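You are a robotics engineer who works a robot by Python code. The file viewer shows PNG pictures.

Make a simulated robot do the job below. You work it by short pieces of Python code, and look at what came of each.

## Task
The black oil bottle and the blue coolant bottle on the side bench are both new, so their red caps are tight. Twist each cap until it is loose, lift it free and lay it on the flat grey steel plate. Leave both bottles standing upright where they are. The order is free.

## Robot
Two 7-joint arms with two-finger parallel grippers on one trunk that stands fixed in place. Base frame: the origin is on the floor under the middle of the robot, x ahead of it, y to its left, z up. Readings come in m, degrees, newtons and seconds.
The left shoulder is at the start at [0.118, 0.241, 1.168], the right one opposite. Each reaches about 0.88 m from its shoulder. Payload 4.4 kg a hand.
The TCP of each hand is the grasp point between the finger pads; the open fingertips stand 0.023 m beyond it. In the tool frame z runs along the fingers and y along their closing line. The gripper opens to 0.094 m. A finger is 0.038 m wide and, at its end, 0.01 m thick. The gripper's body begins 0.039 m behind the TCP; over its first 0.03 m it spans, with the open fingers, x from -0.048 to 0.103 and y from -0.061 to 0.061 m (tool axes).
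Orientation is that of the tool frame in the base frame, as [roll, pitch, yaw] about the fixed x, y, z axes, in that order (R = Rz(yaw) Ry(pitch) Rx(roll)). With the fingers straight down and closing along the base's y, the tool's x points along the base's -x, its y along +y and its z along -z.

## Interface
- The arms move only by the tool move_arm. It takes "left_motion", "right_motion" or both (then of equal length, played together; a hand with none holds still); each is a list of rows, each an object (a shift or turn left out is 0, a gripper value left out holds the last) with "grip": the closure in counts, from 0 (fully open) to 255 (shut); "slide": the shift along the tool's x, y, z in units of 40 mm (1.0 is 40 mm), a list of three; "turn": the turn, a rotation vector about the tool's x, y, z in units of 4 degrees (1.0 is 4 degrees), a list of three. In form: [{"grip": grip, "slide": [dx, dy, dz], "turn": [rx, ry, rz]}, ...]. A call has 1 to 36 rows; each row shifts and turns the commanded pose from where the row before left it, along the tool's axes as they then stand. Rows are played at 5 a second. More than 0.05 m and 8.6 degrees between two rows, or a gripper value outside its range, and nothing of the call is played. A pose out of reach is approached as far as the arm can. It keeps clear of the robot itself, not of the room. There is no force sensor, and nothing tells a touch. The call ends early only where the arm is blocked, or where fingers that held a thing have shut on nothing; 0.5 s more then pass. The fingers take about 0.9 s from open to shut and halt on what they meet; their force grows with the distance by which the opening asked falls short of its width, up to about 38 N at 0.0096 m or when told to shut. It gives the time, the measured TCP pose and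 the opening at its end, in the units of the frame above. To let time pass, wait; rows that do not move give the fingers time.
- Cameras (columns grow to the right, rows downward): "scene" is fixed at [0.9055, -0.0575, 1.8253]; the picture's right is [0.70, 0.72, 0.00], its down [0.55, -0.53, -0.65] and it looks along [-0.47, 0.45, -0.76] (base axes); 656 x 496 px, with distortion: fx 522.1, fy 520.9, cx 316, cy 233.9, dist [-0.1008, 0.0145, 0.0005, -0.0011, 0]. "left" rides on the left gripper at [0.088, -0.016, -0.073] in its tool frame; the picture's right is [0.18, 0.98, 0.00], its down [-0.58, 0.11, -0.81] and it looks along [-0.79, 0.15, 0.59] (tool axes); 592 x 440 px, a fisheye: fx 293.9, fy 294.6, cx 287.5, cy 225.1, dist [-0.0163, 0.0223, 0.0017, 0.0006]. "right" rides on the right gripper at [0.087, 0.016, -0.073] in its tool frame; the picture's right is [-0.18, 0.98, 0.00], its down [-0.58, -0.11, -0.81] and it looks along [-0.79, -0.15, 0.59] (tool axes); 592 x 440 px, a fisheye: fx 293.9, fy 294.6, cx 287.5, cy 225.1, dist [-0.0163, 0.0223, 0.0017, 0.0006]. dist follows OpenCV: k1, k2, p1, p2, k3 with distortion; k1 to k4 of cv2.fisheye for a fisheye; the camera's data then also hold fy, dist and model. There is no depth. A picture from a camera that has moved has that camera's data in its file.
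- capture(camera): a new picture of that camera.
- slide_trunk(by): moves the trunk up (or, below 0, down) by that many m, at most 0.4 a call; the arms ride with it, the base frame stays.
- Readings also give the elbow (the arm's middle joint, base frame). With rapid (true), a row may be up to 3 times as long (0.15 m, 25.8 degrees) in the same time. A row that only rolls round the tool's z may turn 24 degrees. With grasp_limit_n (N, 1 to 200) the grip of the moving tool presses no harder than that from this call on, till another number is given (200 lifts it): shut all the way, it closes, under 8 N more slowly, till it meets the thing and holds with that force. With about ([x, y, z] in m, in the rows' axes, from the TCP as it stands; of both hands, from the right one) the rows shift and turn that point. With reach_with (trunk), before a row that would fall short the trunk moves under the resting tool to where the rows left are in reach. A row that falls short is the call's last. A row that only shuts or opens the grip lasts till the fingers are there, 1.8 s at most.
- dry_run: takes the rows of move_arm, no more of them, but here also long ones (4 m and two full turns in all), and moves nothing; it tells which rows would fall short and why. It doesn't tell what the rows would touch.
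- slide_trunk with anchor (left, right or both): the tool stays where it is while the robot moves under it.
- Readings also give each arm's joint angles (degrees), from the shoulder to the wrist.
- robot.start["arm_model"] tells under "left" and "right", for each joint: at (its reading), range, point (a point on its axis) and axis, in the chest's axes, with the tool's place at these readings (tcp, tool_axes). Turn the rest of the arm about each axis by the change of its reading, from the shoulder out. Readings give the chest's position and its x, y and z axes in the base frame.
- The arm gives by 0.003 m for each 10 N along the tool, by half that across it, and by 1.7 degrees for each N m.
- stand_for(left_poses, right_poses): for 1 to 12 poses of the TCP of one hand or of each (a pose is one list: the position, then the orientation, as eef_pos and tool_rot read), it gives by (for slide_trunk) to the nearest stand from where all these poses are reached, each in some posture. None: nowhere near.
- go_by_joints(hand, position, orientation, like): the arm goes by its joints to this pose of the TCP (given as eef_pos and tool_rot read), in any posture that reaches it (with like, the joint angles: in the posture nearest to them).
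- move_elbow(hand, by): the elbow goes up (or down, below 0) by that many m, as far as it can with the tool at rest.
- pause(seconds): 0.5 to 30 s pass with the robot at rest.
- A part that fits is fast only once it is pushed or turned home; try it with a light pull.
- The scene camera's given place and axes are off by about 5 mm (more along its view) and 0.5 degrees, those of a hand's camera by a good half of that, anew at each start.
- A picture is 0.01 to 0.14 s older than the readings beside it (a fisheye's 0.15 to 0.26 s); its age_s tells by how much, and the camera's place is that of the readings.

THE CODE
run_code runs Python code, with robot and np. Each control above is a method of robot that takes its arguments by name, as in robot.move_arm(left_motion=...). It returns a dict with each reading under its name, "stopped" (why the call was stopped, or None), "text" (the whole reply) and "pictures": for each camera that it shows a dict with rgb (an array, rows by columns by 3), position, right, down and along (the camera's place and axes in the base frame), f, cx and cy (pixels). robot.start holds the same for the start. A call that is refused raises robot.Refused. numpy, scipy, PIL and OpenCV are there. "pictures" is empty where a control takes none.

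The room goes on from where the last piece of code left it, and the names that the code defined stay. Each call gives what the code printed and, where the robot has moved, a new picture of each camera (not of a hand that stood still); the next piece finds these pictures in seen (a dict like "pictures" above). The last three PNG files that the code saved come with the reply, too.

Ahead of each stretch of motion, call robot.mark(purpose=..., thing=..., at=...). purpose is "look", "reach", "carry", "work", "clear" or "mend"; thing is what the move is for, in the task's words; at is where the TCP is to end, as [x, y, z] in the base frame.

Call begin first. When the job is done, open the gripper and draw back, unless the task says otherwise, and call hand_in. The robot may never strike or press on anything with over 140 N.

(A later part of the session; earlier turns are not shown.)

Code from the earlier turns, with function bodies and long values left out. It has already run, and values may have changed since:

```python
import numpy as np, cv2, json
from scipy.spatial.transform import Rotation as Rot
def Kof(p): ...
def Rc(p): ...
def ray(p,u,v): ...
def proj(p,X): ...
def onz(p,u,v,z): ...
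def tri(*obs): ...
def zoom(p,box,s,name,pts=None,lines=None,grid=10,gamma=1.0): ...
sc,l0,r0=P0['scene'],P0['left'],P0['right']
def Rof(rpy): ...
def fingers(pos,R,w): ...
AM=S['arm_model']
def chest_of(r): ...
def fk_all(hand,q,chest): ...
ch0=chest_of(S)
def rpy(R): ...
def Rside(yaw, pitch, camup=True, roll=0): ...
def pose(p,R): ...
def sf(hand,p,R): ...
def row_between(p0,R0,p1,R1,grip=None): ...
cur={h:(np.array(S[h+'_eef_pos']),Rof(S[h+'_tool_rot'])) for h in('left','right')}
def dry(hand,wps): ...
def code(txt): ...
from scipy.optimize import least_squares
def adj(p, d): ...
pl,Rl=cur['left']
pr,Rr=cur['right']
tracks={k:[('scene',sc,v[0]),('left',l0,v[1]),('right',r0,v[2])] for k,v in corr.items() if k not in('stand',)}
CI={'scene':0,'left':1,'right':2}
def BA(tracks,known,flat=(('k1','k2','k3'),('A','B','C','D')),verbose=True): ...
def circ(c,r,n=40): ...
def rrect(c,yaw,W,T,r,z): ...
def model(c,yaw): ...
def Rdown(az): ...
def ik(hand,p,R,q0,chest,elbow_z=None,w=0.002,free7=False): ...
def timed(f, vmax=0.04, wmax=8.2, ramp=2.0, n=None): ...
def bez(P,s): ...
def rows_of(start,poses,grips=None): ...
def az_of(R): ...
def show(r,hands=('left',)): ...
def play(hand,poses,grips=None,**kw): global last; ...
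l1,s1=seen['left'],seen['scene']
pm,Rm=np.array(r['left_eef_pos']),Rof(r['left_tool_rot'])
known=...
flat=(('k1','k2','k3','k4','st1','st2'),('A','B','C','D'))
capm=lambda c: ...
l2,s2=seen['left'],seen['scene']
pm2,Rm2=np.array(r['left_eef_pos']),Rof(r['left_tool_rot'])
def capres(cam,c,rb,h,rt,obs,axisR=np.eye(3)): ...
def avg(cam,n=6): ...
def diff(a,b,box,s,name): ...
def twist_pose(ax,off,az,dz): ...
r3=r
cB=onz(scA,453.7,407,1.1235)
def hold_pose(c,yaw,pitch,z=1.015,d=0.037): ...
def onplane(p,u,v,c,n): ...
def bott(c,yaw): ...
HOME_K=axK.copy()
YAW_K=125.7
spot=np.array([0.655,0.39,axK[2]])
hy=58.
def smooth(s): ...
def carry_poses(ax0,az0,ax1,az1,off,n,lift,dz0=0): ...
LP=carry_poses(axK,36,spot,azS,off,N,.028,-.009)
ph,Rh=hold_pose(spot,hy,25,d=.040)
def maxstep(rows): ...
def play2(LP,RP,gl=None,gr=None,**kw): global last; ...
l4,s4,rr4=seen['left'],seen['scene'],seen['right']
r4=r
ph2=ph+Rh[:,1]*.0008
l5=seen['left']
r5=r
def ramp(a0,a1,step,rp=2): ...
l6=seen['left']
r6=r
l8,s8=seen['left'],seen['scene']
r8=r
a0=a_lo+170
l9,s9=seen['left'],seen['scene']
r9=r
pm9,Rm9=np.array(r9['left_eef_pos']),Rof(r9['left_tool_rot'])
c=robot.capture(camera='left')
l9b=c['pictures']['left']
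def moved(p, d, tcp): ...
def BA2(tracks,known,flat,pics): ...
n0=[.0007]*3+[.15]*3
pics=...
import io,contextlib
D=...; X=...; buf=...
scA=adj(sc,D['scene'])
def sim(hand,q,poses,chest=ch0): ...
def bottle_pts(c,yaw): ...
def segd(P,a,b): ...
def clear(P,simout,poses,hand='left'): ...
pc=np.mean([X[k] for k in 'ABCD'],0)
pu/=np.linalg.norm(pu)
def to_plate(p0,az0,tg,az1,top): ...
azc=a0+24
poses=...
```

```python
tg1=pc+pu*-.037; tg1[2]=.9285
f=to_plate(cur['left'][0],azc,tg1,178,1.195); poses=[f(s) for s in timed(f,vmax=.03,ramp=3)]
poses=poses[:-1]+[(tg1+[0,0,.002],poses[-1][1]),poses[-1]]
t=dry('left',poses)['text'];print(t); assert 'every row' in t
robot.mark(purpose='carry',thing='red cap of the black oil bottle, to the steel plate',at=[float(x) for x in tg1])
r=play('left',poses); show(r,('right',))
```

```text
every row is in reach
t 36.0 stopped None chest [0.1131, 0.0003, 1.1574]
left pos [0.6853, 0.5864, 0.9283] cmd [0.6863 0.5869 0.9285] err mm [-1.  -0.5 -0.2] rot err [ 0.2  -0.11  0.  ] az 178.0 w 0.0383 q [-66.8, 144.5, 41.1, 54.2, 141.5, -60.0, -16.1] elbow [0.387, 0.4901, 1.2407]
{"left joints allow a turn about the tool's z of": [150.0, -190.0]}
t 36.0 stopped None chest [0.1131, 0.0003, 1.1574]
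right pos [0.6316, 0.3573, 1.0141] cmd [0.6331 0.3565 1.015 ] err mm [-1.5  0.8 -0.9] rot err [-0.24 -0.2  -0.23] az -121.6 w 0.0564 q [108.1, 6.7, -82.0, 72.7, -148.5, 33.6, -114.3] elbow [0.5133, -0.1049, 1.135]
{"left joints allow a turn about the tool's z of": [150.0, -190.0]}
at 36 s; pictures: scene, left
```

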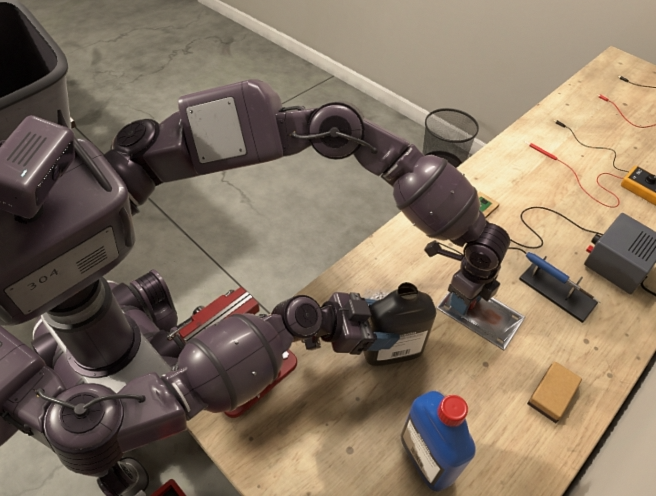

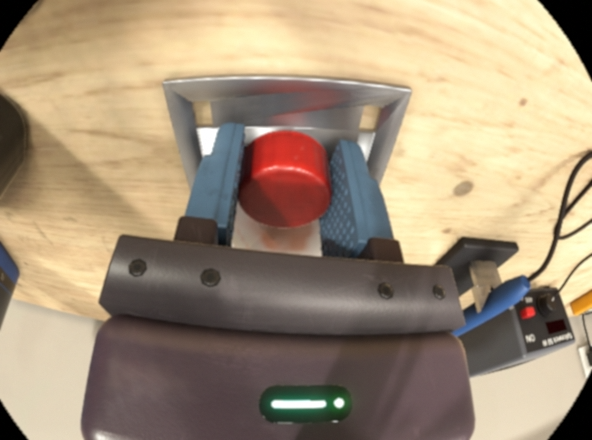

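```python
l10,s10=seen['left'],avg('scene'); r10=r
l10A=adj(l10,D['left']); p10=np.array(r['left_eef_pos'])
for z in(.899,.901,.903,.905):
    a,b=onz(l10A,163,82,z),onz(l10A,411.5,89.5,z); print(z,a,b,np.linalg.norm(a-b))
zoom(l10,(150,60,430,260),4,'a.png',lines=[proj(l10A,np.concatenate([np.linspace(X[a],X[b],10) for a,b in('AB','BC','CD','DA')]))],grid=20)
cS=np.array([.6544,.3912,1.122])
zoom(s10,(375,270,445,330),14,'b.png',gamma=.6,lines=[proj(scA,circ(cS,.017)),proj(scA,circ(cS-[0,0,.02],.017))])
zoom(s10,(375,270,445,330),14,'c.png',gamma=.6,grid=0)
```

```text
0.899 [0.6517 0.534  0.899 ] [0.6404 0.6321 0.899 ] 0.09869004343715036
0.901 [0.6507 0.5348 0.901 ] [0.6396 0.631  0.901 ] 0.09678828873462517
0.903 [0.6496 0.5356 0.903 ] [0.6388 0.6299 0.903 ] 0.09488653403209996
0.905 [0.6486 0.5364 0.905 ] [0.638  0.6288 0.905 ] 0.09298477932957488
at 36 s; pictures: a.png, b.png, c.png
```

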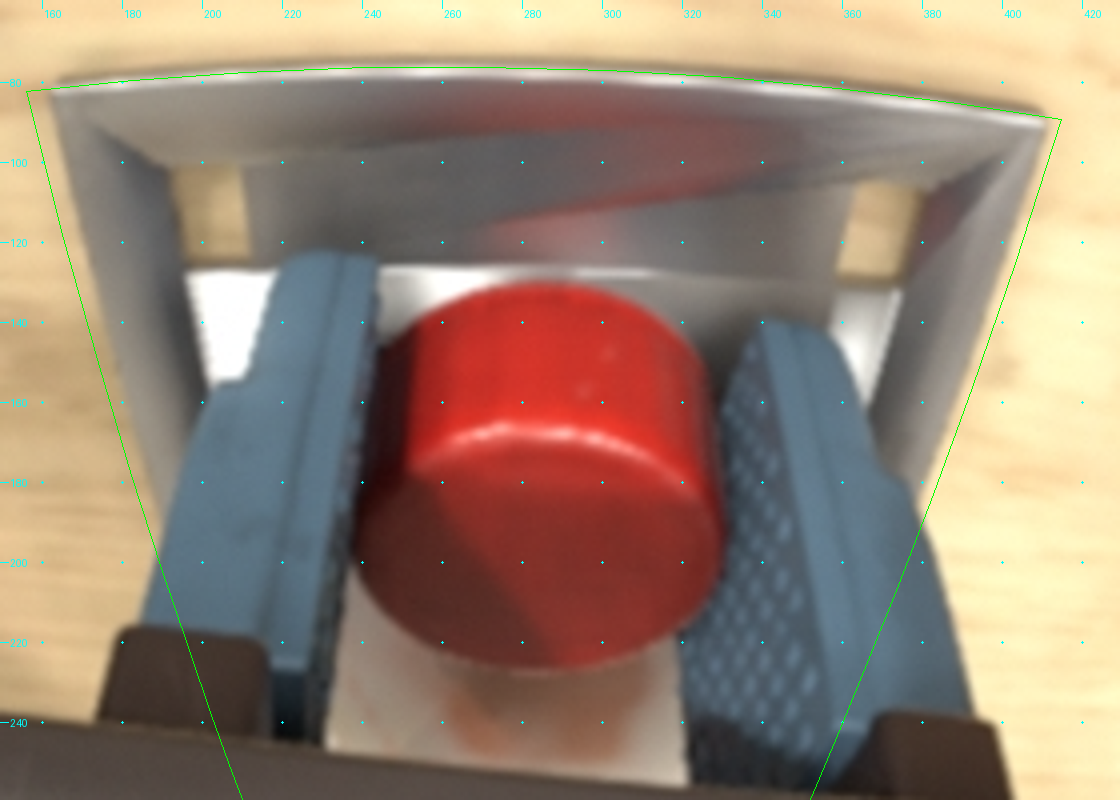

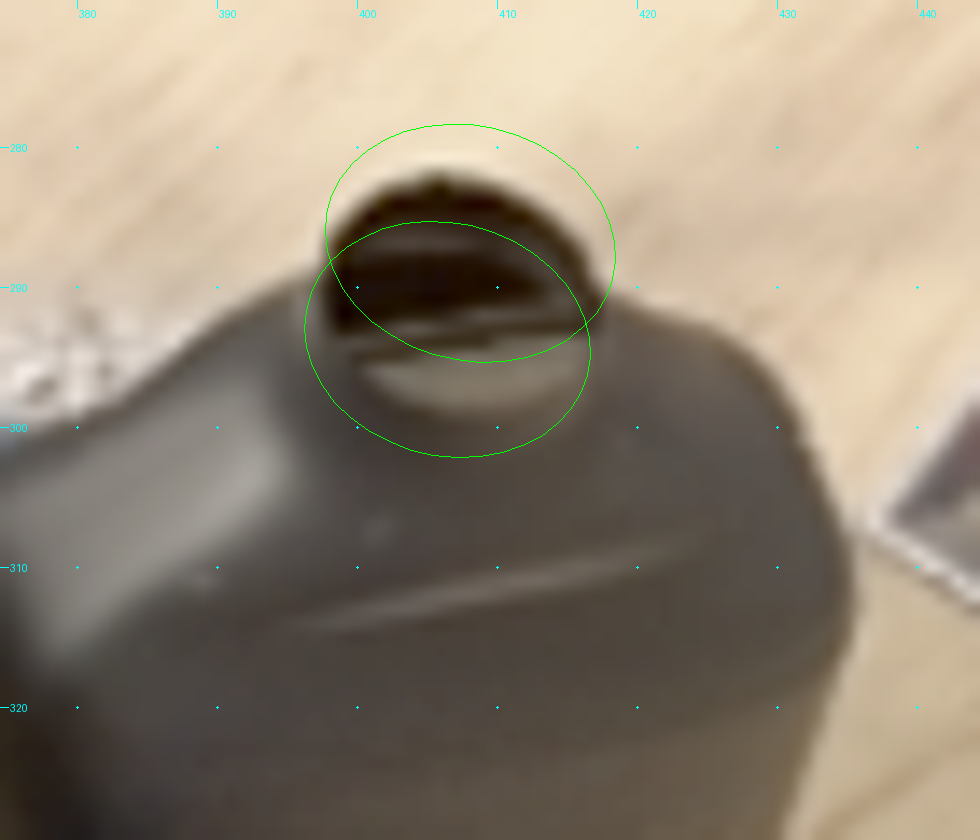

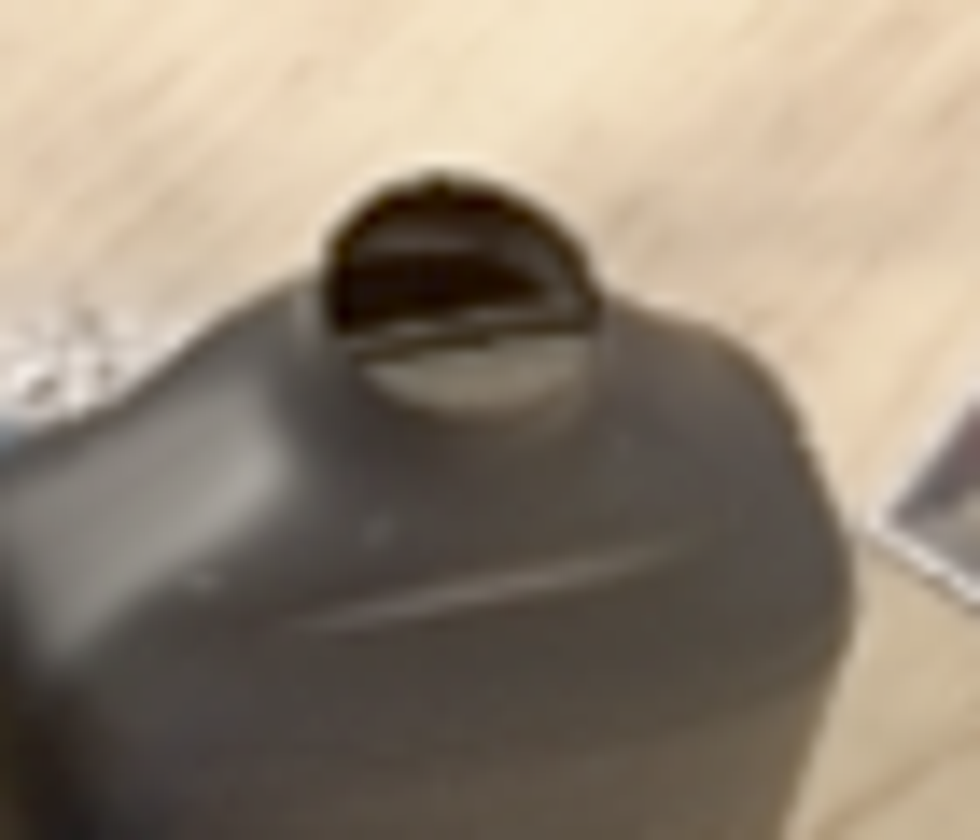

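```python
pd=cur['left'][0]-[0,0,.002]; Rd=cur['left'][1]
hovN=np.array([.6544,.3908,1.158])
def from_plate(p0,az0,tg,az1,top,s0=.2,s1=.95):
    P=[p0,p0+[0,0,.07],np.r_[p0[:2],top-.06],np.r_[p0[:2],top+.02],np.r_[tg[:2],top+.01],tg]
    return lambda s:(bez(P,s),Rdown(az0+(az1-az0)*smooth((s-s0)/(s1-s0))))
f=from_plate(pd,178,hovN,238,1.18); poses=[f(s) for s in timed(f,vmax=.035,ramp=2)]; poses+=[poses[-1]]
so=sim('left',r10['left_joint angles'],poses); print(len(poses),so[-1][0],clear(bottle_pts(spot,hy),so,poses)); print([np.round(p[0],3).tolist() for p in poses])
t=dry('left',[(pd,Rd)]+poses+[(hovN-[0,0,.04],Rdown(238))])['text'];print(t); assert 'every row' in t
r=play('left',[(pd,Rd),(pd,Rd),(pd,Rd)],[255,255,95])
assert r['left_gripper_width']>.05 and clear(bottle_pts(spot,hy),so,poses).min()>.02
robot.mark(purpose='reach',thing='neck of the black oil bottle',at=[.6544,.3908,1.119])
r=play('left',poses)
```

```text
15 [-20.0096 144.6342  28.5692  85.254  136.6244 -73.6914  72.7805] [0.224 0.092 0.094 0.101]
[[0.686, 0.587, 0.938], [0.686, 0.587, 0.961], [0.686, 0.586, 0.996], [0.686, 0.584, 1.031], [0.685, 0.579, 1.065], [0.683, 0.569, 1.099], [0.681, 0.554, 1.126], [0.678, 0.536, 1.146], [0.674, 0.514, 1.161], [0.67, 0.486, 1.172], [0.665, 0.453, 1.177], [0.659, 0.419, 1.174], [0.655, 0.397, 1.167], [0.654, 0.391, 1.158], [0.654, 0.391, 1.158]]
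every row is in reach
t 37.1 stopped None chest [0.1127, 0.0001, 1.1575]
left pos [0.6855, 0.5864, 0.9267] cmd [0.6863 0.5869 0.9265] err mm [-0.8 -0.5  0.2] rot err [-0.1  0.  -0.1] az 177.9 w 0.0591 q [-67.2, 144.6, 41.3, 54.0, 141.6, -60.1, -16.2] elbow [0.3884, 0.4906, 1.2389]
{"left joints allow a turn about the tool's z of": [150.0, -190.0]}
t 40.5 stopped None chest [0.1126, 0.0003, 1.1578]
left pos [0.655, 0.3905, 1.1576] cmd [0.6544 0.3908 1.158 ] err mm [ 0.6 -0.3 -0.4] rot err [ 0.12 -0.19 -0.2 ] az -122.2 w 0.0592 q [-27.2, 139.4, 41.6, 85.2, 128.2, -78.3, 77.5] elbow [0.3238, 0.4825, 1.3693]
{"left joints allow a turn about the tool's z of": [250.0, -100.0]}
at 40 s; pictures: scene, left
```

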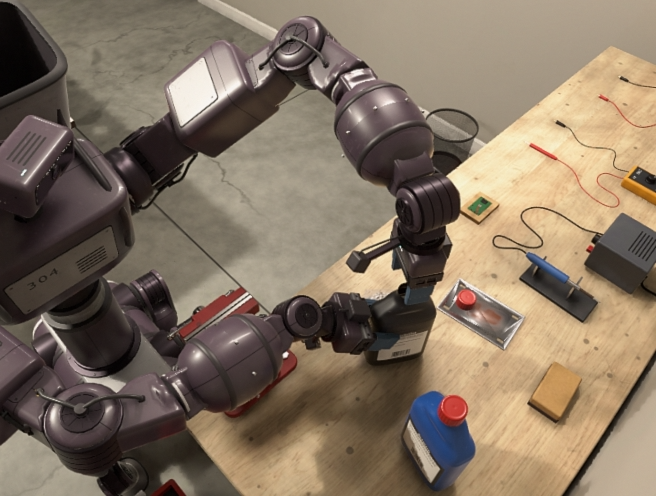

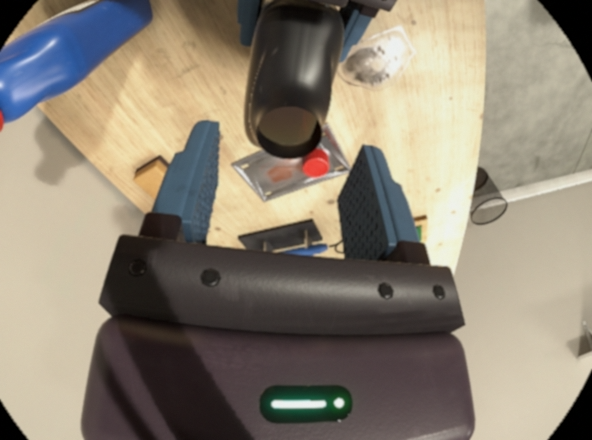

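```python
l11,s11=avg('left',4),seen['scene']; r11=r
l11A=adj(l11,D['left'])
nk,e=tri((scA,407.3,290.4),(l11A,289.7,132.5)); print(nk,e)
zoom(l11,(225,0,365,175),6,'a.png',gamma=.5,lines=[proj(l11A,circ(nk,.017)),proj(l11A,circ(nk-[0,0,.016],.017))])
zoom(l11,(225,0,365,175),6,'b.png',gamma=.5,grid=0)
r4A=adj(rr4,D['right']); cB=X['capB']
zoom(rr4,(20,160,130,265),9,'c.png',gamma=.8,lines=[proj(r4A,circ([cB[0],cB[1],z],.017)) for z in(1.09,1.1,1.11)])
```

```text
[0.6517 0.3959 1.1033] [0.0005, 0.0005]
at 40 s; pictures: a.png, b.png, c.png
```

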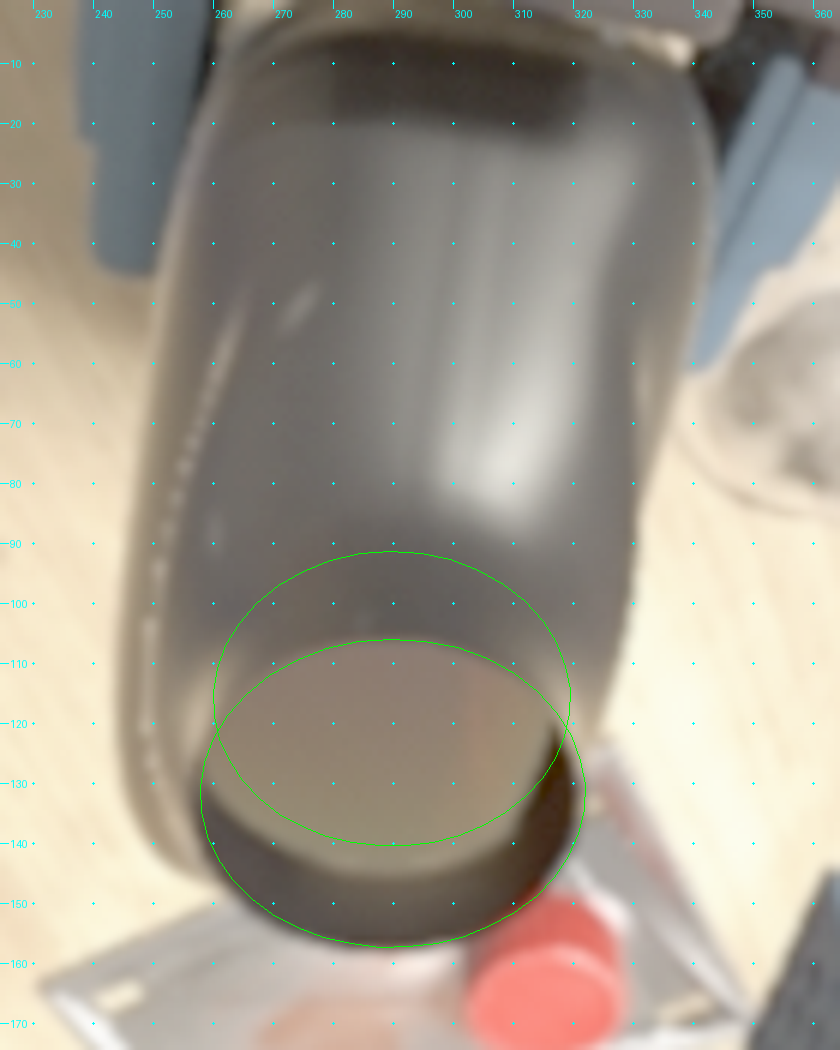

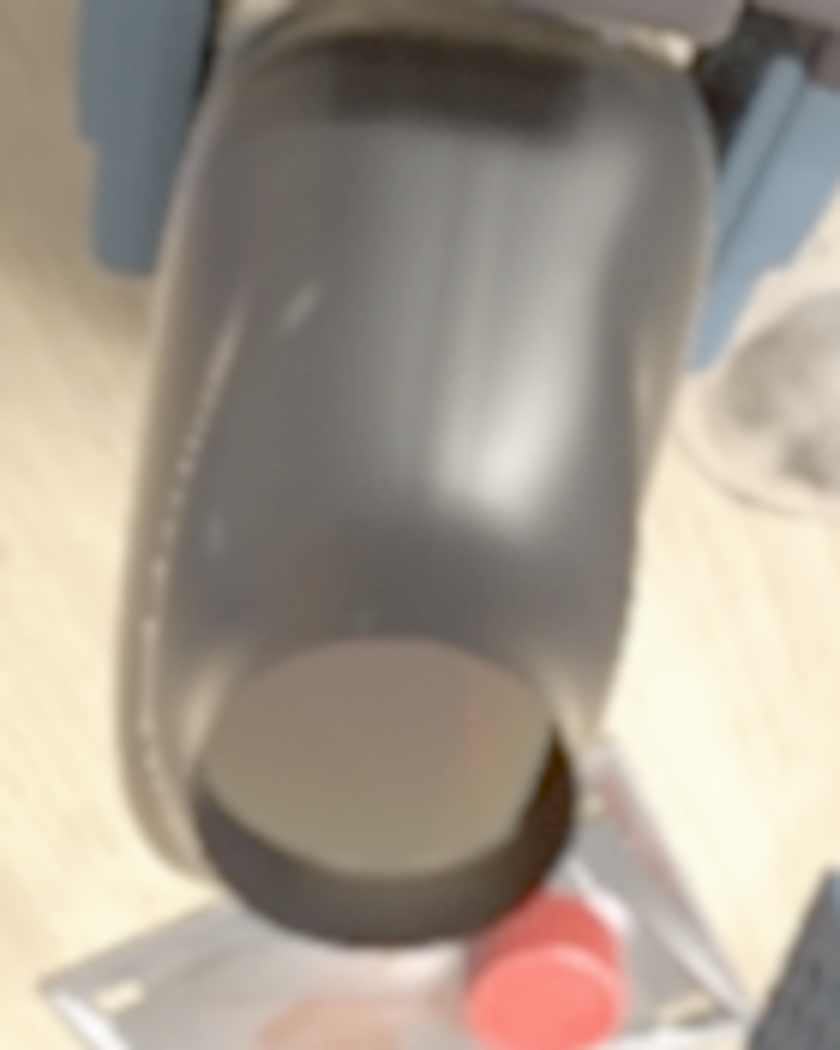

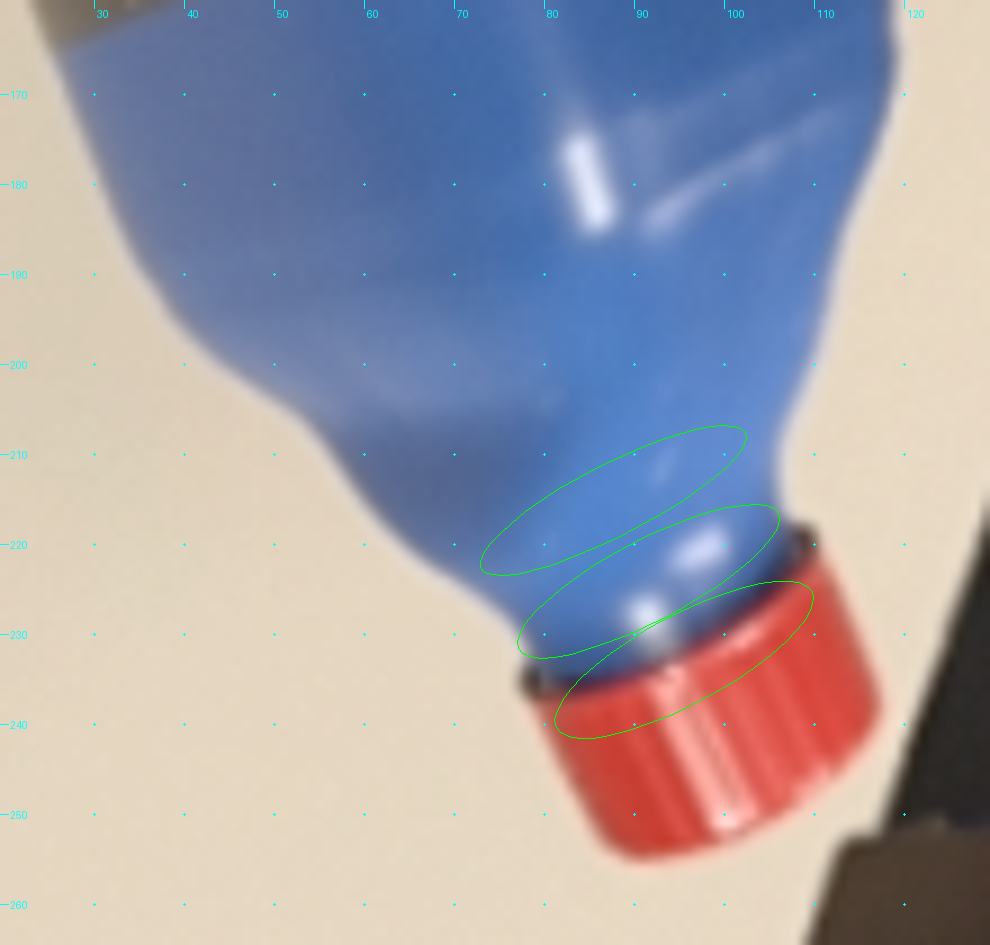

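```python
diff(s10,s4,(340,260,460,380),7,'a.png')
zoom(s10,(350,270,450,375),9,'b.png',gamma=.7,lines=[proj(scA,m) for m in [rrect(nk,hy,.11,.057,.015,.907),rrect(nk,hy,.11,.057,.015,1.055),circ(nk,.017)]])
zoom(l11,(225,0,365,175),6,'c.png',gamma=.5,lines=[proj(l11A,m) for m in [rrect(nk,hy,.11,.057,.015,1.055)]]+[proj(l11A,np.concatenate([np.linspace(l[i],l[i+1],8) for i in range(3)])) for l in fingers(np.array(r11['right_eef_pos']),Rof(r11['right_tool_rot']),.0564)[1::2]])
pR,RR=np.array(r11['right_eef_pos']),Rof(r11['right_tool_rot']); print('neck in right tool frame',RR.T@(nk-pR))
for z in(1.075,1.07): print(dry('left',[([.653,.394,z],Rdown(238))])['text'])
```

```text
neck in right tool frame [-0.0987  0.0025  0.0024]
every row is in reach
every row is in reach
at 40 s; pictures: scene, a.png, b.png, c.png
```

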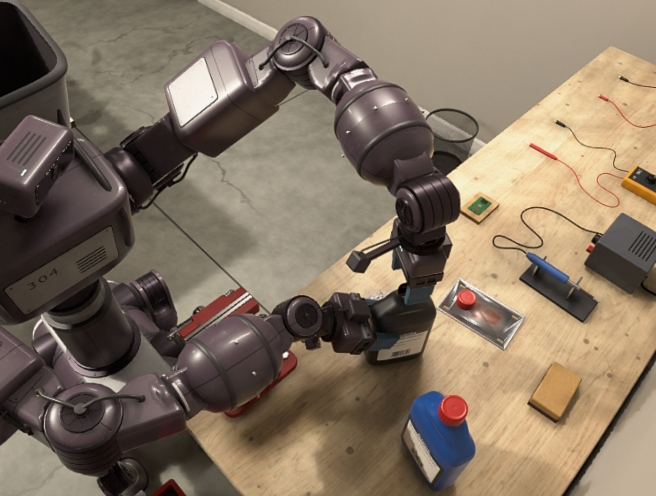

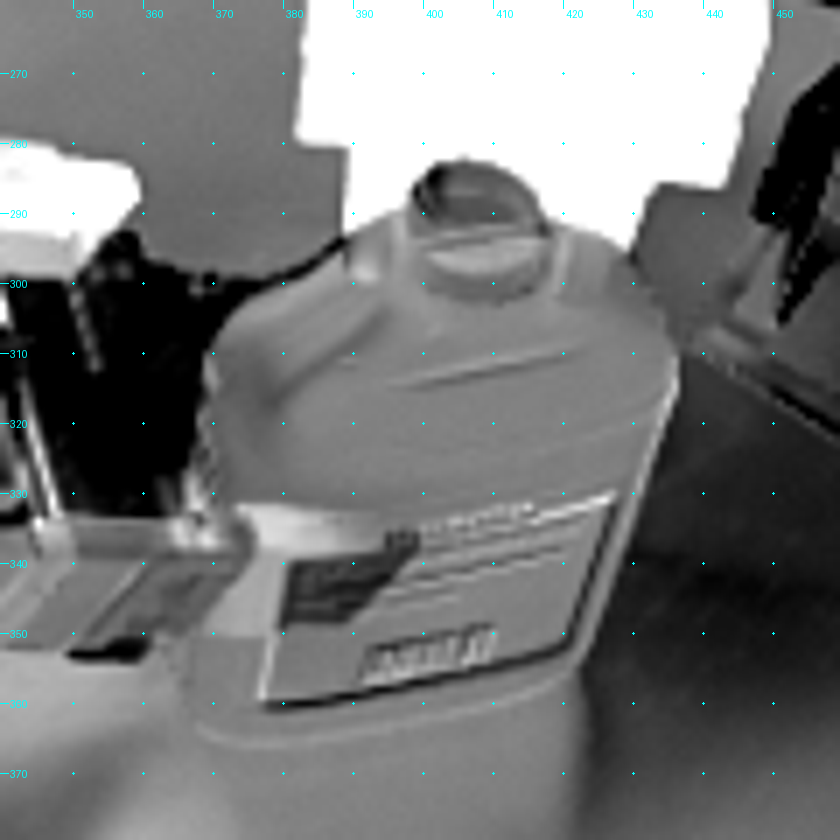

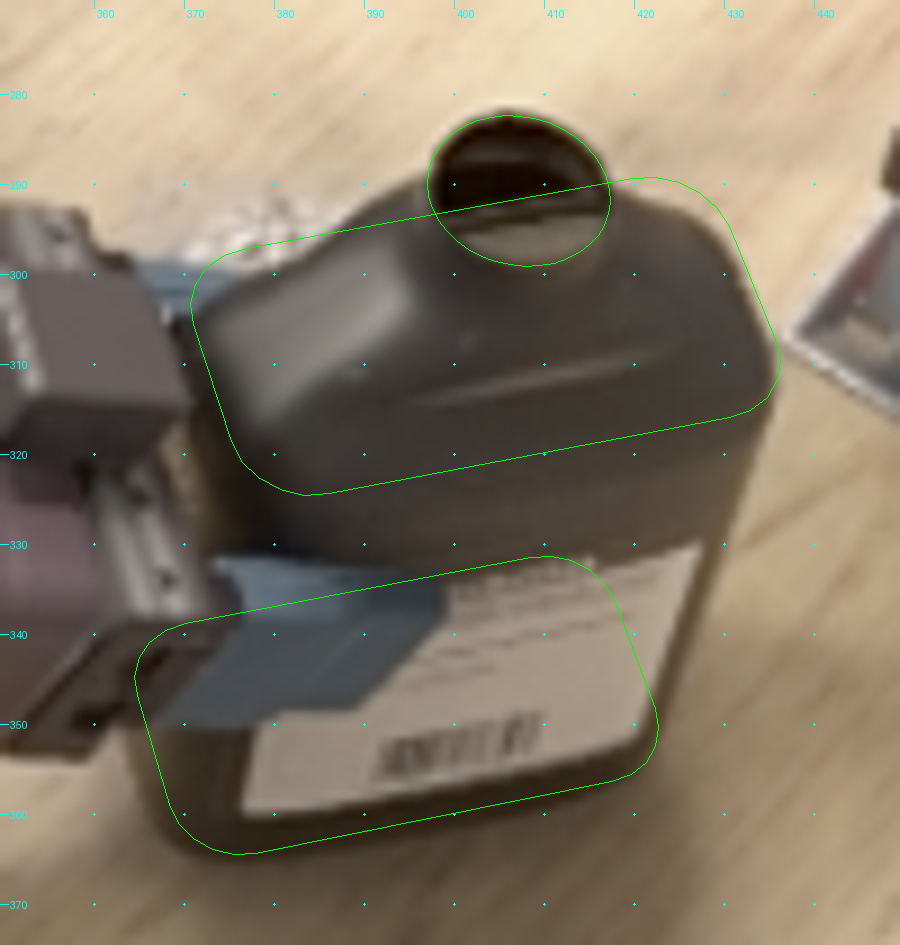

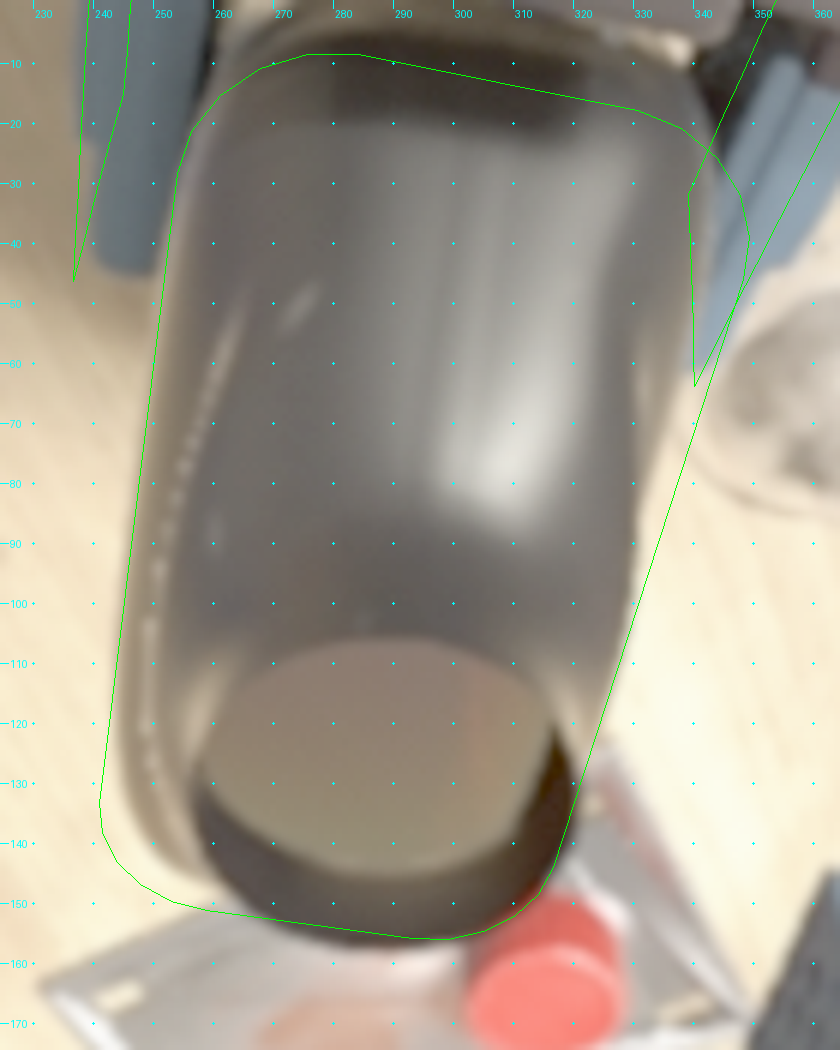

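```python
gN=np.array([.6524,.3932,1.072]); p0=cur['left'][0]
f=lambda s:(bez([p0,np.r_[gN[:2],p0[2]-.02],gN+[0,0,.03],gN],s),Rdown(238))
poses=[f(s) for s in timed(f,vmax=0.015)]; n=len(poses); print(n)
robot.mark(purpose='reach',thing='shoulders of the black oil bottle',at=[float(x) for x in gN])
r=play('left',poses,[40]*n)
if r['stopped'] is None and r['left_eef_pos'][2]-gN[2]<.0025:
    r=play('left',[poses[-1]],[255]); show(r,('right',))
```

```text
8
t 42.3 stopped None chest [0.1101, -0.0006, 1.1591]
left pos [0.6538, 0.3926, 1.0843] cmd [0.6524 0.3932 1.072 ] err mm [ 1.4 -0.6 12.3] rot err [-0.2 -0.7 -0.1] az -122.1 w 0.0793 q [-33.9, 140.0, 39.9, 88.6, 126.7, -68.2, 78.0] elbow [0.3369, 0.482, 1.3522]
{"left joints allow a turn about the tool's z of": [250.0, -100.0]}
at 42 s; pictures: scene, left
```

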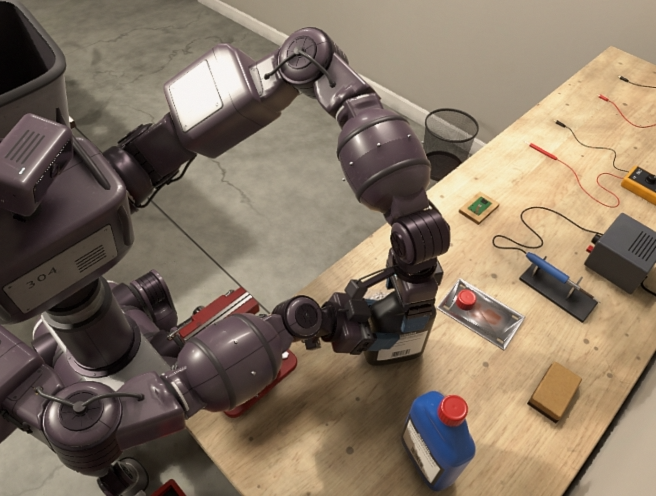

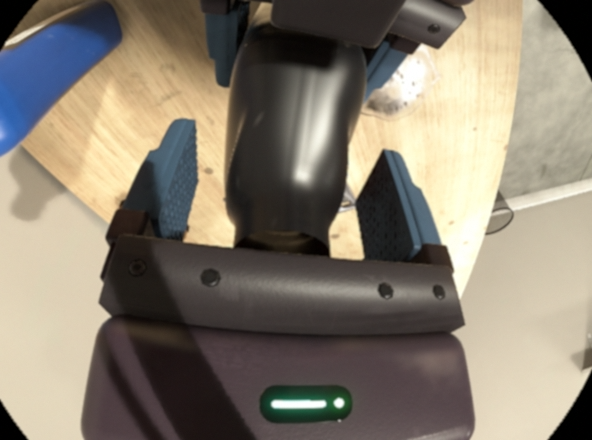

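```python
show(r,('right',)); show(r11,('right',)); l12,s12=seen['left'],seen['scene']; r12=r
zoom(s12,(310,230,460,375),7,'a.png',gamma=.6,grid=0)
diff(s12,s11,(270,260,460,380),6,'b.png')
```

```text
t 42.3 stopped None chest [0.1101, -0.0006, 1.1591]
right pos [0.6306, 0.3568, 1.0151] cmd [0.6331 0.3565 1.015 ] err mm [-2.5  0.3  0.1] rot err [-0.15 -0.05 -0.07] az -121.8 w 0.0564 q [107.6, 6.4, -82.2, 72.0, -148.5, 32.9, -114.4] elbow [0.5095, -0.107, 1.1379]
{"left joints allow a turn about the tool's z of": [250.0, -100.0]}
t 40.5 stopped None chest [0.1126, 0.0003, 1.1578]
right pos [0.6306, 0.357, 1.0151] cmd [0.6331 0.3565 1.015 ] err mm [-2.5  0.5  0.1] rot err [-0.28 -0.07 -0.15] az -121.7 w 0.0564 q [107.9, 6.6, -82.0, 72.6, -148.5, 33.4, -114.3] elbow [0.5133, -0.1049, 1.135]
{"left joints allow a turn about the tool's z of": [250.0, -100.0]}
at 42 s; pictures: a.png, b.png
```

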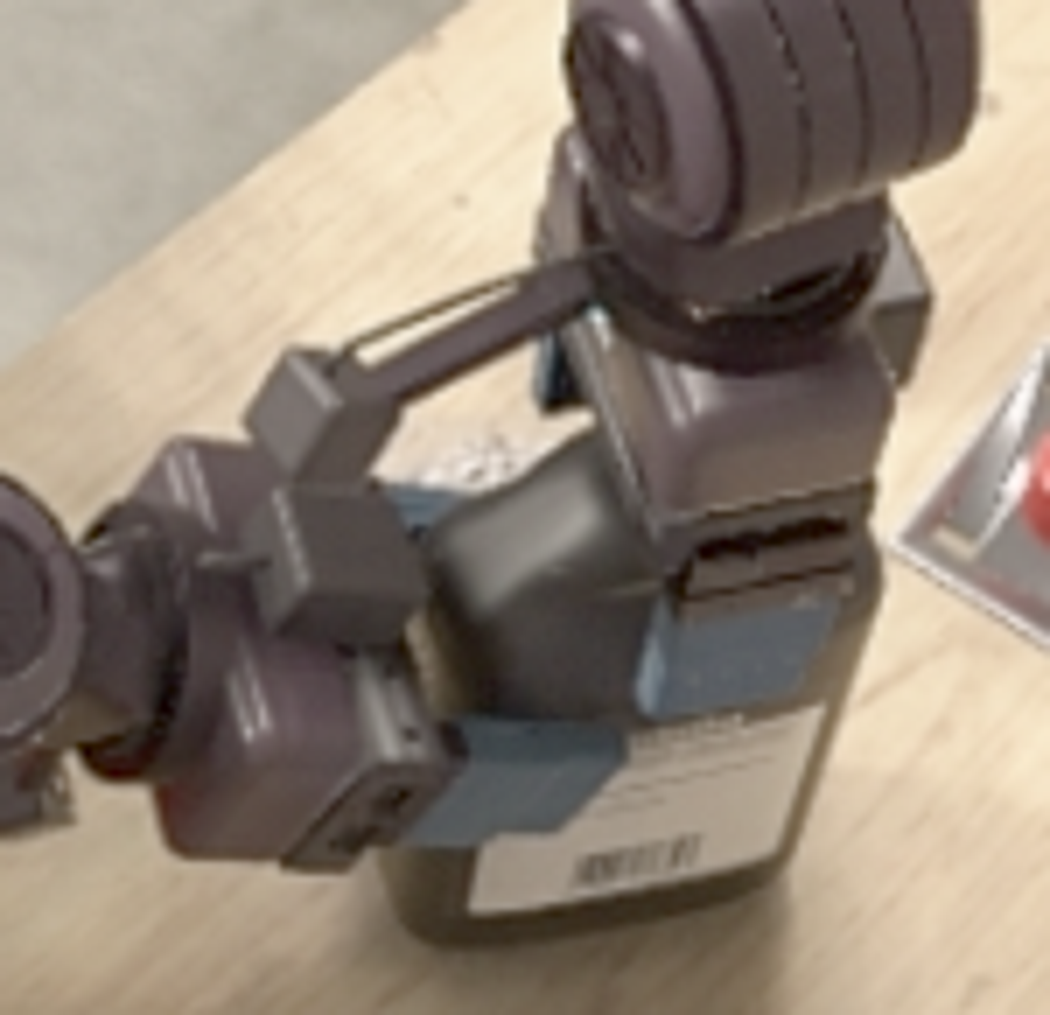

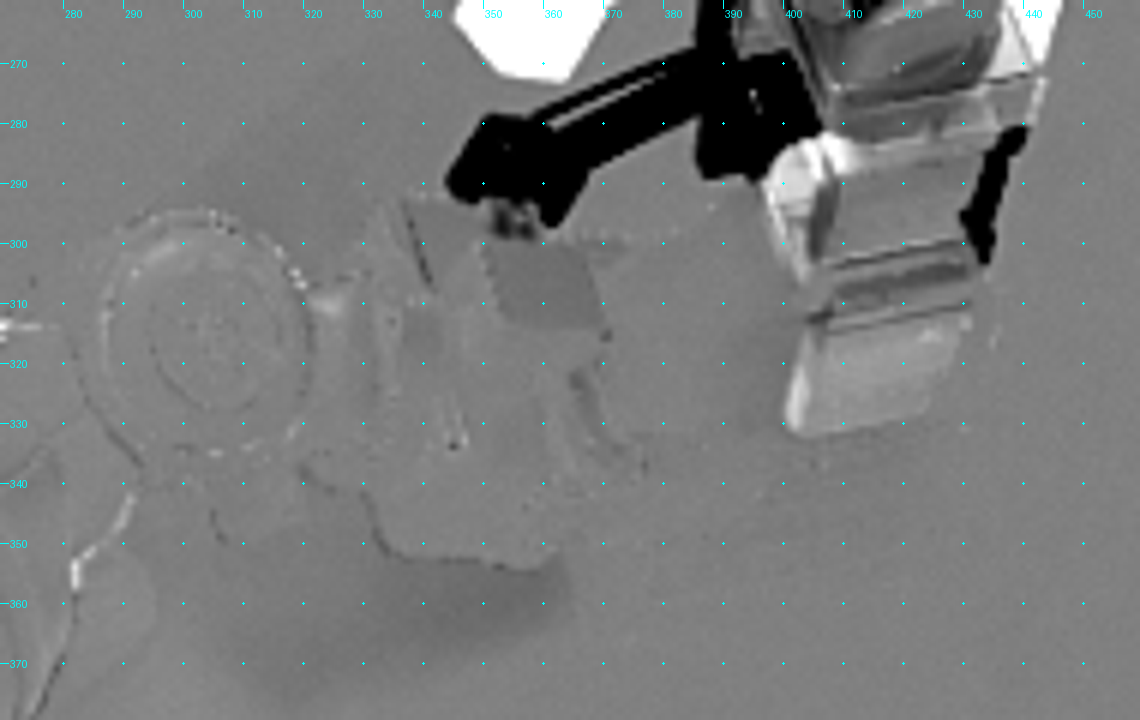

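```python
gN=np.array([.6524,.3932,1.088]); p0=cur['left'][0]
poses=[(p0+(gN-p0)*s,Rdown(238)) for s in(.35,.75,1,1)]
robot.mark(purpose='mend',thing='shoulders of the black oil bottle',at=[float(x) for x in gN])
r=play('left',poses,[40,50,60,255]); show(r,('right',))
```

```text
t 44.0 stopped None chest [0.1139, -0.0006, 1.1564]
left pos [0.6514, 0.3936, 1.0875] cmd [0.6524 0.3932 1.088 ] err mm [-1.   0.4 -0.5] rot err [ 0.06 -0.28 -0.1 ] az -122.1 w 0.0502 q [-32.5, 139.6, 39.6, 89.2, 126.5, -69.2, 78.6] elbow [0.3352, 0.4851, 1.3531]
{"left joints allow a turn about the tool's z of": [250.0, -100.0]}
t 44.0 stopped None chest [0.1139, -0.0006, 1.1564]
right pos [0.6306, 0.3586, 1.016] cmd [0.6331 0.3565 1.015 ] err mm [-2.5  2.1  1. ] rot err [-0.13 -0.22  0.16] az -121.3 w 0.0564 q [108.0, 6.7, -82.0, 72.7, -148.6, 33.3, -114.4] elbow [0.5127, -0.1065, 1.1388]
{"left joints allow a turn about the tool's z of": [250.0, -100.0]}
at 44 s; pictures: scene, left
```

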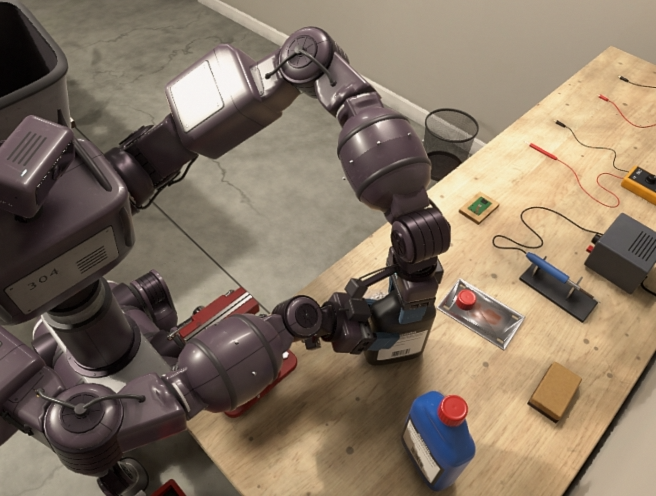

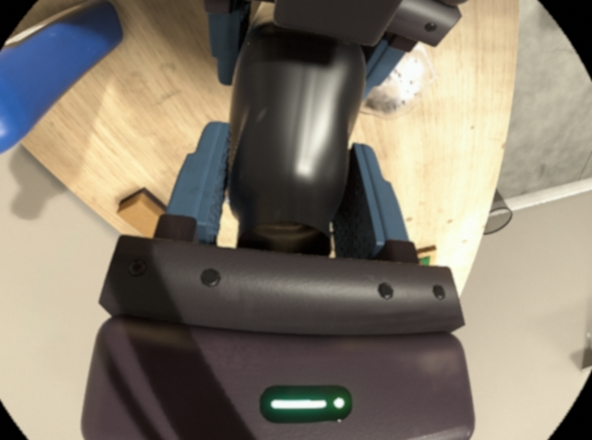

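```python
l13,s13=seen['left'],seen['scene']; r13=r
lab=[onz(scA,402.2,436,.932),onz(scA,430,482.5,.932),onz(scA,409,418.7,1.011),onz(scA,439.7,468.3,1.011)]
print('blue yaw',[np.degrees(np.arctan2(*(lab[i+1]-lab[i])[1::-1])) for i in(0,2)],cB)
for pitch,z in[(10,1.025),(18,1.02),(25,1.015)]:
  for yaw in(8,11,14,17,20):
    p,R=hold_pose(cB,yaw,pitch,z=z,d=.042)
    t=dry('right',[(ph-Rh[:,2]*.035,Rh),(p-R[:,2]*.07,R),(p,R)])['text']; print(pitch,yaw,(p-R[:,2]*.162).round(3),t[:200])
```

```text
blue yaw [np.float64(-17.664437293919242), np.float64(-17.57225775203429)] [0.8324 0.2786 1.1247]
10 8 [0.633 0.251 1.053] right hand would fall short: row 2, 3 (row 2: the arm would meet the robot's body; short by 0.031 m and 13.0 degrees; another posture of the arm reaches the last pose; with reach_with the robot looks 
10 11 [0.635 0.24  1.053] right hand would fall short: row 2, 3 (row 2: the arm would meet the robot's body; short by 0.023 m and 9.0 degrees; another posture of the arm reaches the last pose; with reach_with the robot looks f
10 14 [0.637 0.23  1.053] right hand would fall short: row 2, 3 (row 2: the arm would meet the robot's body; short by 0.013 m and 4.0 degrees; another posture of the arm reaches the last pose; with reach_with the robot looks f
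10 17 [0.64  0.22  1.053] right hand would fall short: row 3 (row 3: the arm would meet the robot's body; short by 0.069 m and 0.0 degrees; another posture of the arm reaches the last pose; with reach_with the robot looks for 
10 20 [0.643 0.21  1.053] right hand would fall short: row 2, 3 (row 2: the arm would meet the robot's body; short by 0.019 m and 5.0 degrees; another posture of the arm reaches the last pose; with reach_with the robot looks f
18 8 [0.638 0.251 1.07 ] right hand would fall short: row 3 (row 3: the arm would meet the robot's body; short by 0.033 m and 0.0 degrees; another posture of the arm reaches the last pose; with reach_with the robot looks for 
18 11 [0.64  0.241 1.07 ] right hand would fall short: row 3 (row 3: the arm would meet the robot's body; short by 0.023 m and 0.0 degrees; another posture of the arm reaches the last pose; with reach_with the robot looks for 
18 14 [0.642 0.231 1.07 ] every row is in reach
18 17 [0.645 0.221 1.07 ] every row is in reach
18 20 [0.648 0.212 1.07 ] every row is in reach
25 8 [0.645 0.252 1.083] right hand would fall short: row 3 (row 3: the arm would meet the robot's body; short by 0.023 m and 0.0 degrees; the last pose is in reach with the trunk moved by -0.05 m; with reach_with the robot l
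25 11 [0.647 0.243 1.083] every row is in reach
25 14 [0.649 0.233 1.083] every row is in reach
25 17 [0.652 0.223 1.083] every row is in reach
25 20 [0.655 0.214 1.083] every row is in reach
at 44 s; pictures: scene
```

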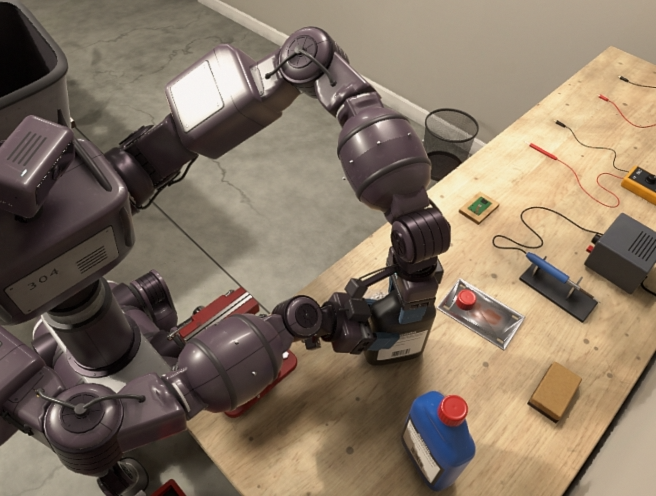

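```python
robot.mark(purpose='clear',thing='body of the black oil bottle',at=[float(x) for x in ph2-Rh[:,2]*.04])
r=play('right',[cur['right']],[0])
assert r['right_gripper_width']>.085
bk=ph2-Rh[:,2]*.04+[0,0,.008]-Rh[:,1]*.006
ss=smooth(np.arange(1,7)/6)
robot.mark(purpose='carry',thing='black oil bottle, back to its place',at=[.4793,.6468,1.088])
r=play2([(gN+[0,0,.017*s],Rdown(238)) for s in ss],[(ph2+(bk-ph2)*s,Rh) for s in ss])
```

```text
t 44.8 stopped None chest [0.1136, -0.0009, 1.1566]
right pos [0.6319, 0.3568, 1.0157] cmd [0.6331 0.3565 1.015 ] err mm [-1.2  0.3  0.7] rot err [-0.06  0.29  0.15] az -122.3 w 0.0937 q [107.8, 6.8, -81.9, 72.6, -148.4, 33.0, -114.3] elbow [0.5096, -0.11, 1.137]
{"right joints allow a turn about the tool's z of": [100.0, -20.0]}
t 46.6 stopped None chest [0.114, -0.0006, 1.1564]
left pos [0.6522, 0.3948, 1.1049] cmd [0.6524 0.3932 1.105 ] err mm [-0.2  1.6 -0.1] rot err [-0.11 -0.17  0.  ] az -122.0 w 0.0505 q [-30.9, 139.3, 39.8, 88.4, 127.0, -71.5, 78.2] elbow [0.3281, 0.485, 1.3579]
right pos [0.6199, 0.324, 1.0411] cmd [0.619  0.3226 1.0399] err mm [0.9 1.4 1.2] rot err [0.05 0.27 0.04] az -122.5 w 0.0937 q [108.4, 13.1, -80.6, 83.1, -148.5, 37.4, -112.7] elbow [0.5241, -0.1453, 1.153]
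{"left joints allow a turn about the tool's z of": [250.0, -100.0], "right joints allow a turn about the tool's z of": [120.0, -70.0]}
at 47 s; pictures: scene, right, left
```

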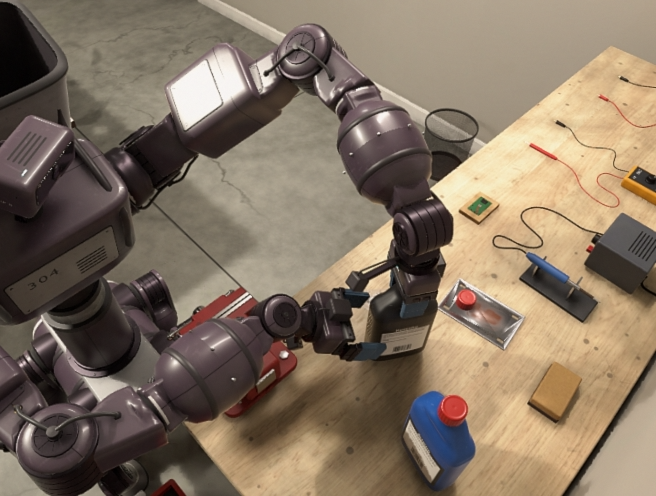

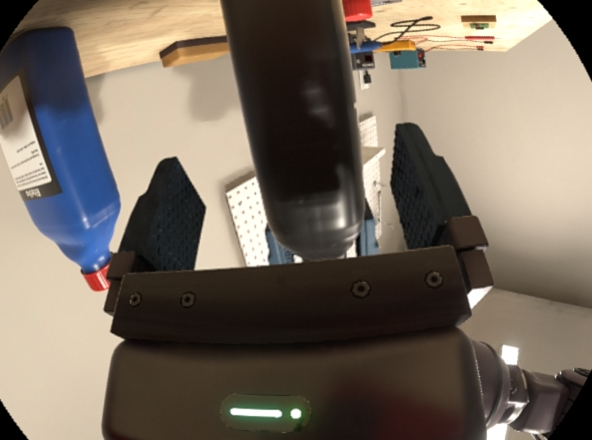

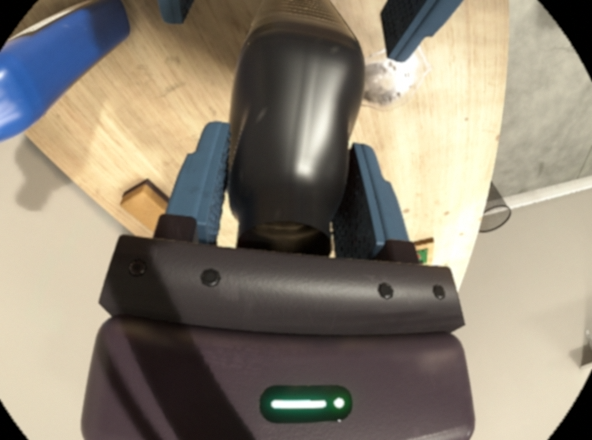

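```python
l14,s14=seen['left'],seen['scene']; r14=r
diff(l14,l13,(170,0,420,260),3,'a.png')
home=np.array([.4797,.6462,1.088]); N=30
pL0=cur['left'][0]; by=14.
phB,RhB=hold_pose(cB,by,25,d=.040); preB=phB-RhB[:,2]*.075
LP=[];RP=[]
for k in range(1,N+1):
    s=k/N; h=smooth(s/.87)
    p=bez([pL0,pL0+[.005,.075,.004],home+[.06,-.08,.021],home+[0,0,.017]],h)-[0,0,.0175*smooth((s-.76)/.24)]
    LP.append((p,Rdown(238+(YAW_K-238)*smooth((s-.15)/.72))))
    u=smooth((s-.36)/.64)
    yw=hy+(by-hy)*u; R=Rside(yw,25,camup=False)
    w0,w1=bk-Rh[:,2]*.162,preB-RhB[:,2]*.162
    RP.append((bez([w0,(w0+w1)/2+[.025,.008,.01],w1],u)+R[:,2]*.162,R))
def boxpts(p,R,lo,hi,n=4): return p+np.array([[x,y,z] for x in np.linspace(lo[0],hi[0],n) for y in np.linspace(lo[1],hi[1],n) for z in np.linspace(lo[2],hi[2],n)])@R.T
def handpts(p,R,w=.094,sy=.018): return np.concatenate([boxpts(p,R,(-.019,w/2,-.039),(.019,w/2+.015,.023)),boxpts(p,R,(-.019,-w/2-.015,-.039),(.019,-w/2,.023)),boxpts(p,R,(-.028,-.061,-.1),(.028,.061,-.039),6),boxpts(p,R,(.083,sy-.014,-.095),(.113,sy+.014,-.065)),boxpts(p,R,(-.052,-.018,-.09),(-.028,.018,-.05))])
from scipy.spatial.distance import cdist
vise=np.concatenate([boxpts(np.zeros(3),np.eye(3),(.45,.122,.9),(.537,.198,.966),10),boxpts(np.zeros(3),np.eye(3),(.40,.089,.99),(.455,.231,1.022),10)])
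capP=np.concatenate([circ(np.r_[tg1[:2],z],.02) for z in(.905,.915,.925)])
cl=[]
for (p,R),(q,Q) in zip(LP,RP):
    B=bottle_pts(p,az_of(R))+[0,0,p[2]-1.088]; H=handpts(q,Q)
    cl.append([cdist(B,H).min(),cdist(B,capP).min(),cdist(H,vise).min(),cdist(H,bottle_pts(cB,-17.6)).min(),cdist(H,handpts(p,R,.05,-.018)).min()])
print(np.round(cl,3)[:14]); print(np.min(cl,0))
print(maxstep(rows_of(cur['left'],LP)),maxstep(rows_of(cur['right'],RP)))
print(robot.dry_run(left_motion=rows_of(cur['left'],LP+[LP[-1]]),right_motion=rows_of(cur['right'],RP+[(phB,RhB)]))['text'])
so=sim('left',r['left_joint angles'],LP); print(np.array([q for q,_ in so]).round(0)[::2])
so=sim('right',r['right_joint angles'],RP+[(phB,RhB)]); print(so[-1][0],so[-1][1][3],clear(vise,so,RP+[(phB,RhB)],'right'))
```

```text
[[0.012 0.119 0.019 0.095 0.046]
 [0.012 0.116 0.019 0.095 0.048]
 [0.012 0.111 0.019 0.095 0.051]
 [0.013 0.105 0.019 0.095 0.055]
 [0.015 0.098 0.019 0.095 0.06 ]
 [0.02  0.09  0.019 0.095 0.062]
 [0.027 0.081 0.019 0.095 0.065]
 [0.032 0.071 0.019 0.095 0.069]
 [0.038 0.062 0.019 0.095 0.079]
 [0.046 0.053 0.019 0.095 0.08 ]
 [0.06  0.046 0.019 0.094 0.083]
 [0.078 0.042 0.02  0.092 0.089]
 [0.101 0.041 0.022 0.087 0.1  ]
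 [0.128 0.044 0.025 0.08  0.119]]
[0.0117 0.0413 0.0192 0.0232 0.0463]
(np.float64(0.0199), np.float64(7.79)) (np.float64(0.0111), np.float64(3.43))
every row is in reach
[[ -31.  139.   40.   88.  127.  -72.   78.]
 [ -31.  139.   40.   88.  127.  -72.   77.]
 [ -31.  138.   39.   87.  126.  -73.   76.]
 [ -30.  135.   39.   87.  125.  -74.   70.]
 [ -30.  132.   39.   87.  123.  -75.   60.]
 [ -28.  127.   39.   89.  120.  -78.   47.]
 [ -26.  121.   40.   90.  116.  -81.   32.]
 [ -24.  114.   40.   92.  111.  -85.   15.]
 [ -22.  107.   42.   93.  106.  -90.   -2.]
 [ -21.  102.   44.   93.  103.  -94.  -20.]
 [ -20.   98.   47.   93.  100.  -97.  -35.]
 [ -20.   96.   48.   92.   98.  -99.  -46.]
 [ -20.   94.   48.   92.   97. -100.  -53.]
 [ -21.   94.   48.   92.   96.  -99.  -54.]
 [ -21.   94.   47.   93.   96.  -98.  -54.]]
[ 107.7064    1.0067  -78.7415   47.6985 -156.3417   55.1988  -99.1503] [ 0.4974 -0.0747  1.127 ] [0.129 0.067 0.062 0.02 ]
at 47 s; pictures: scene, a.png
```

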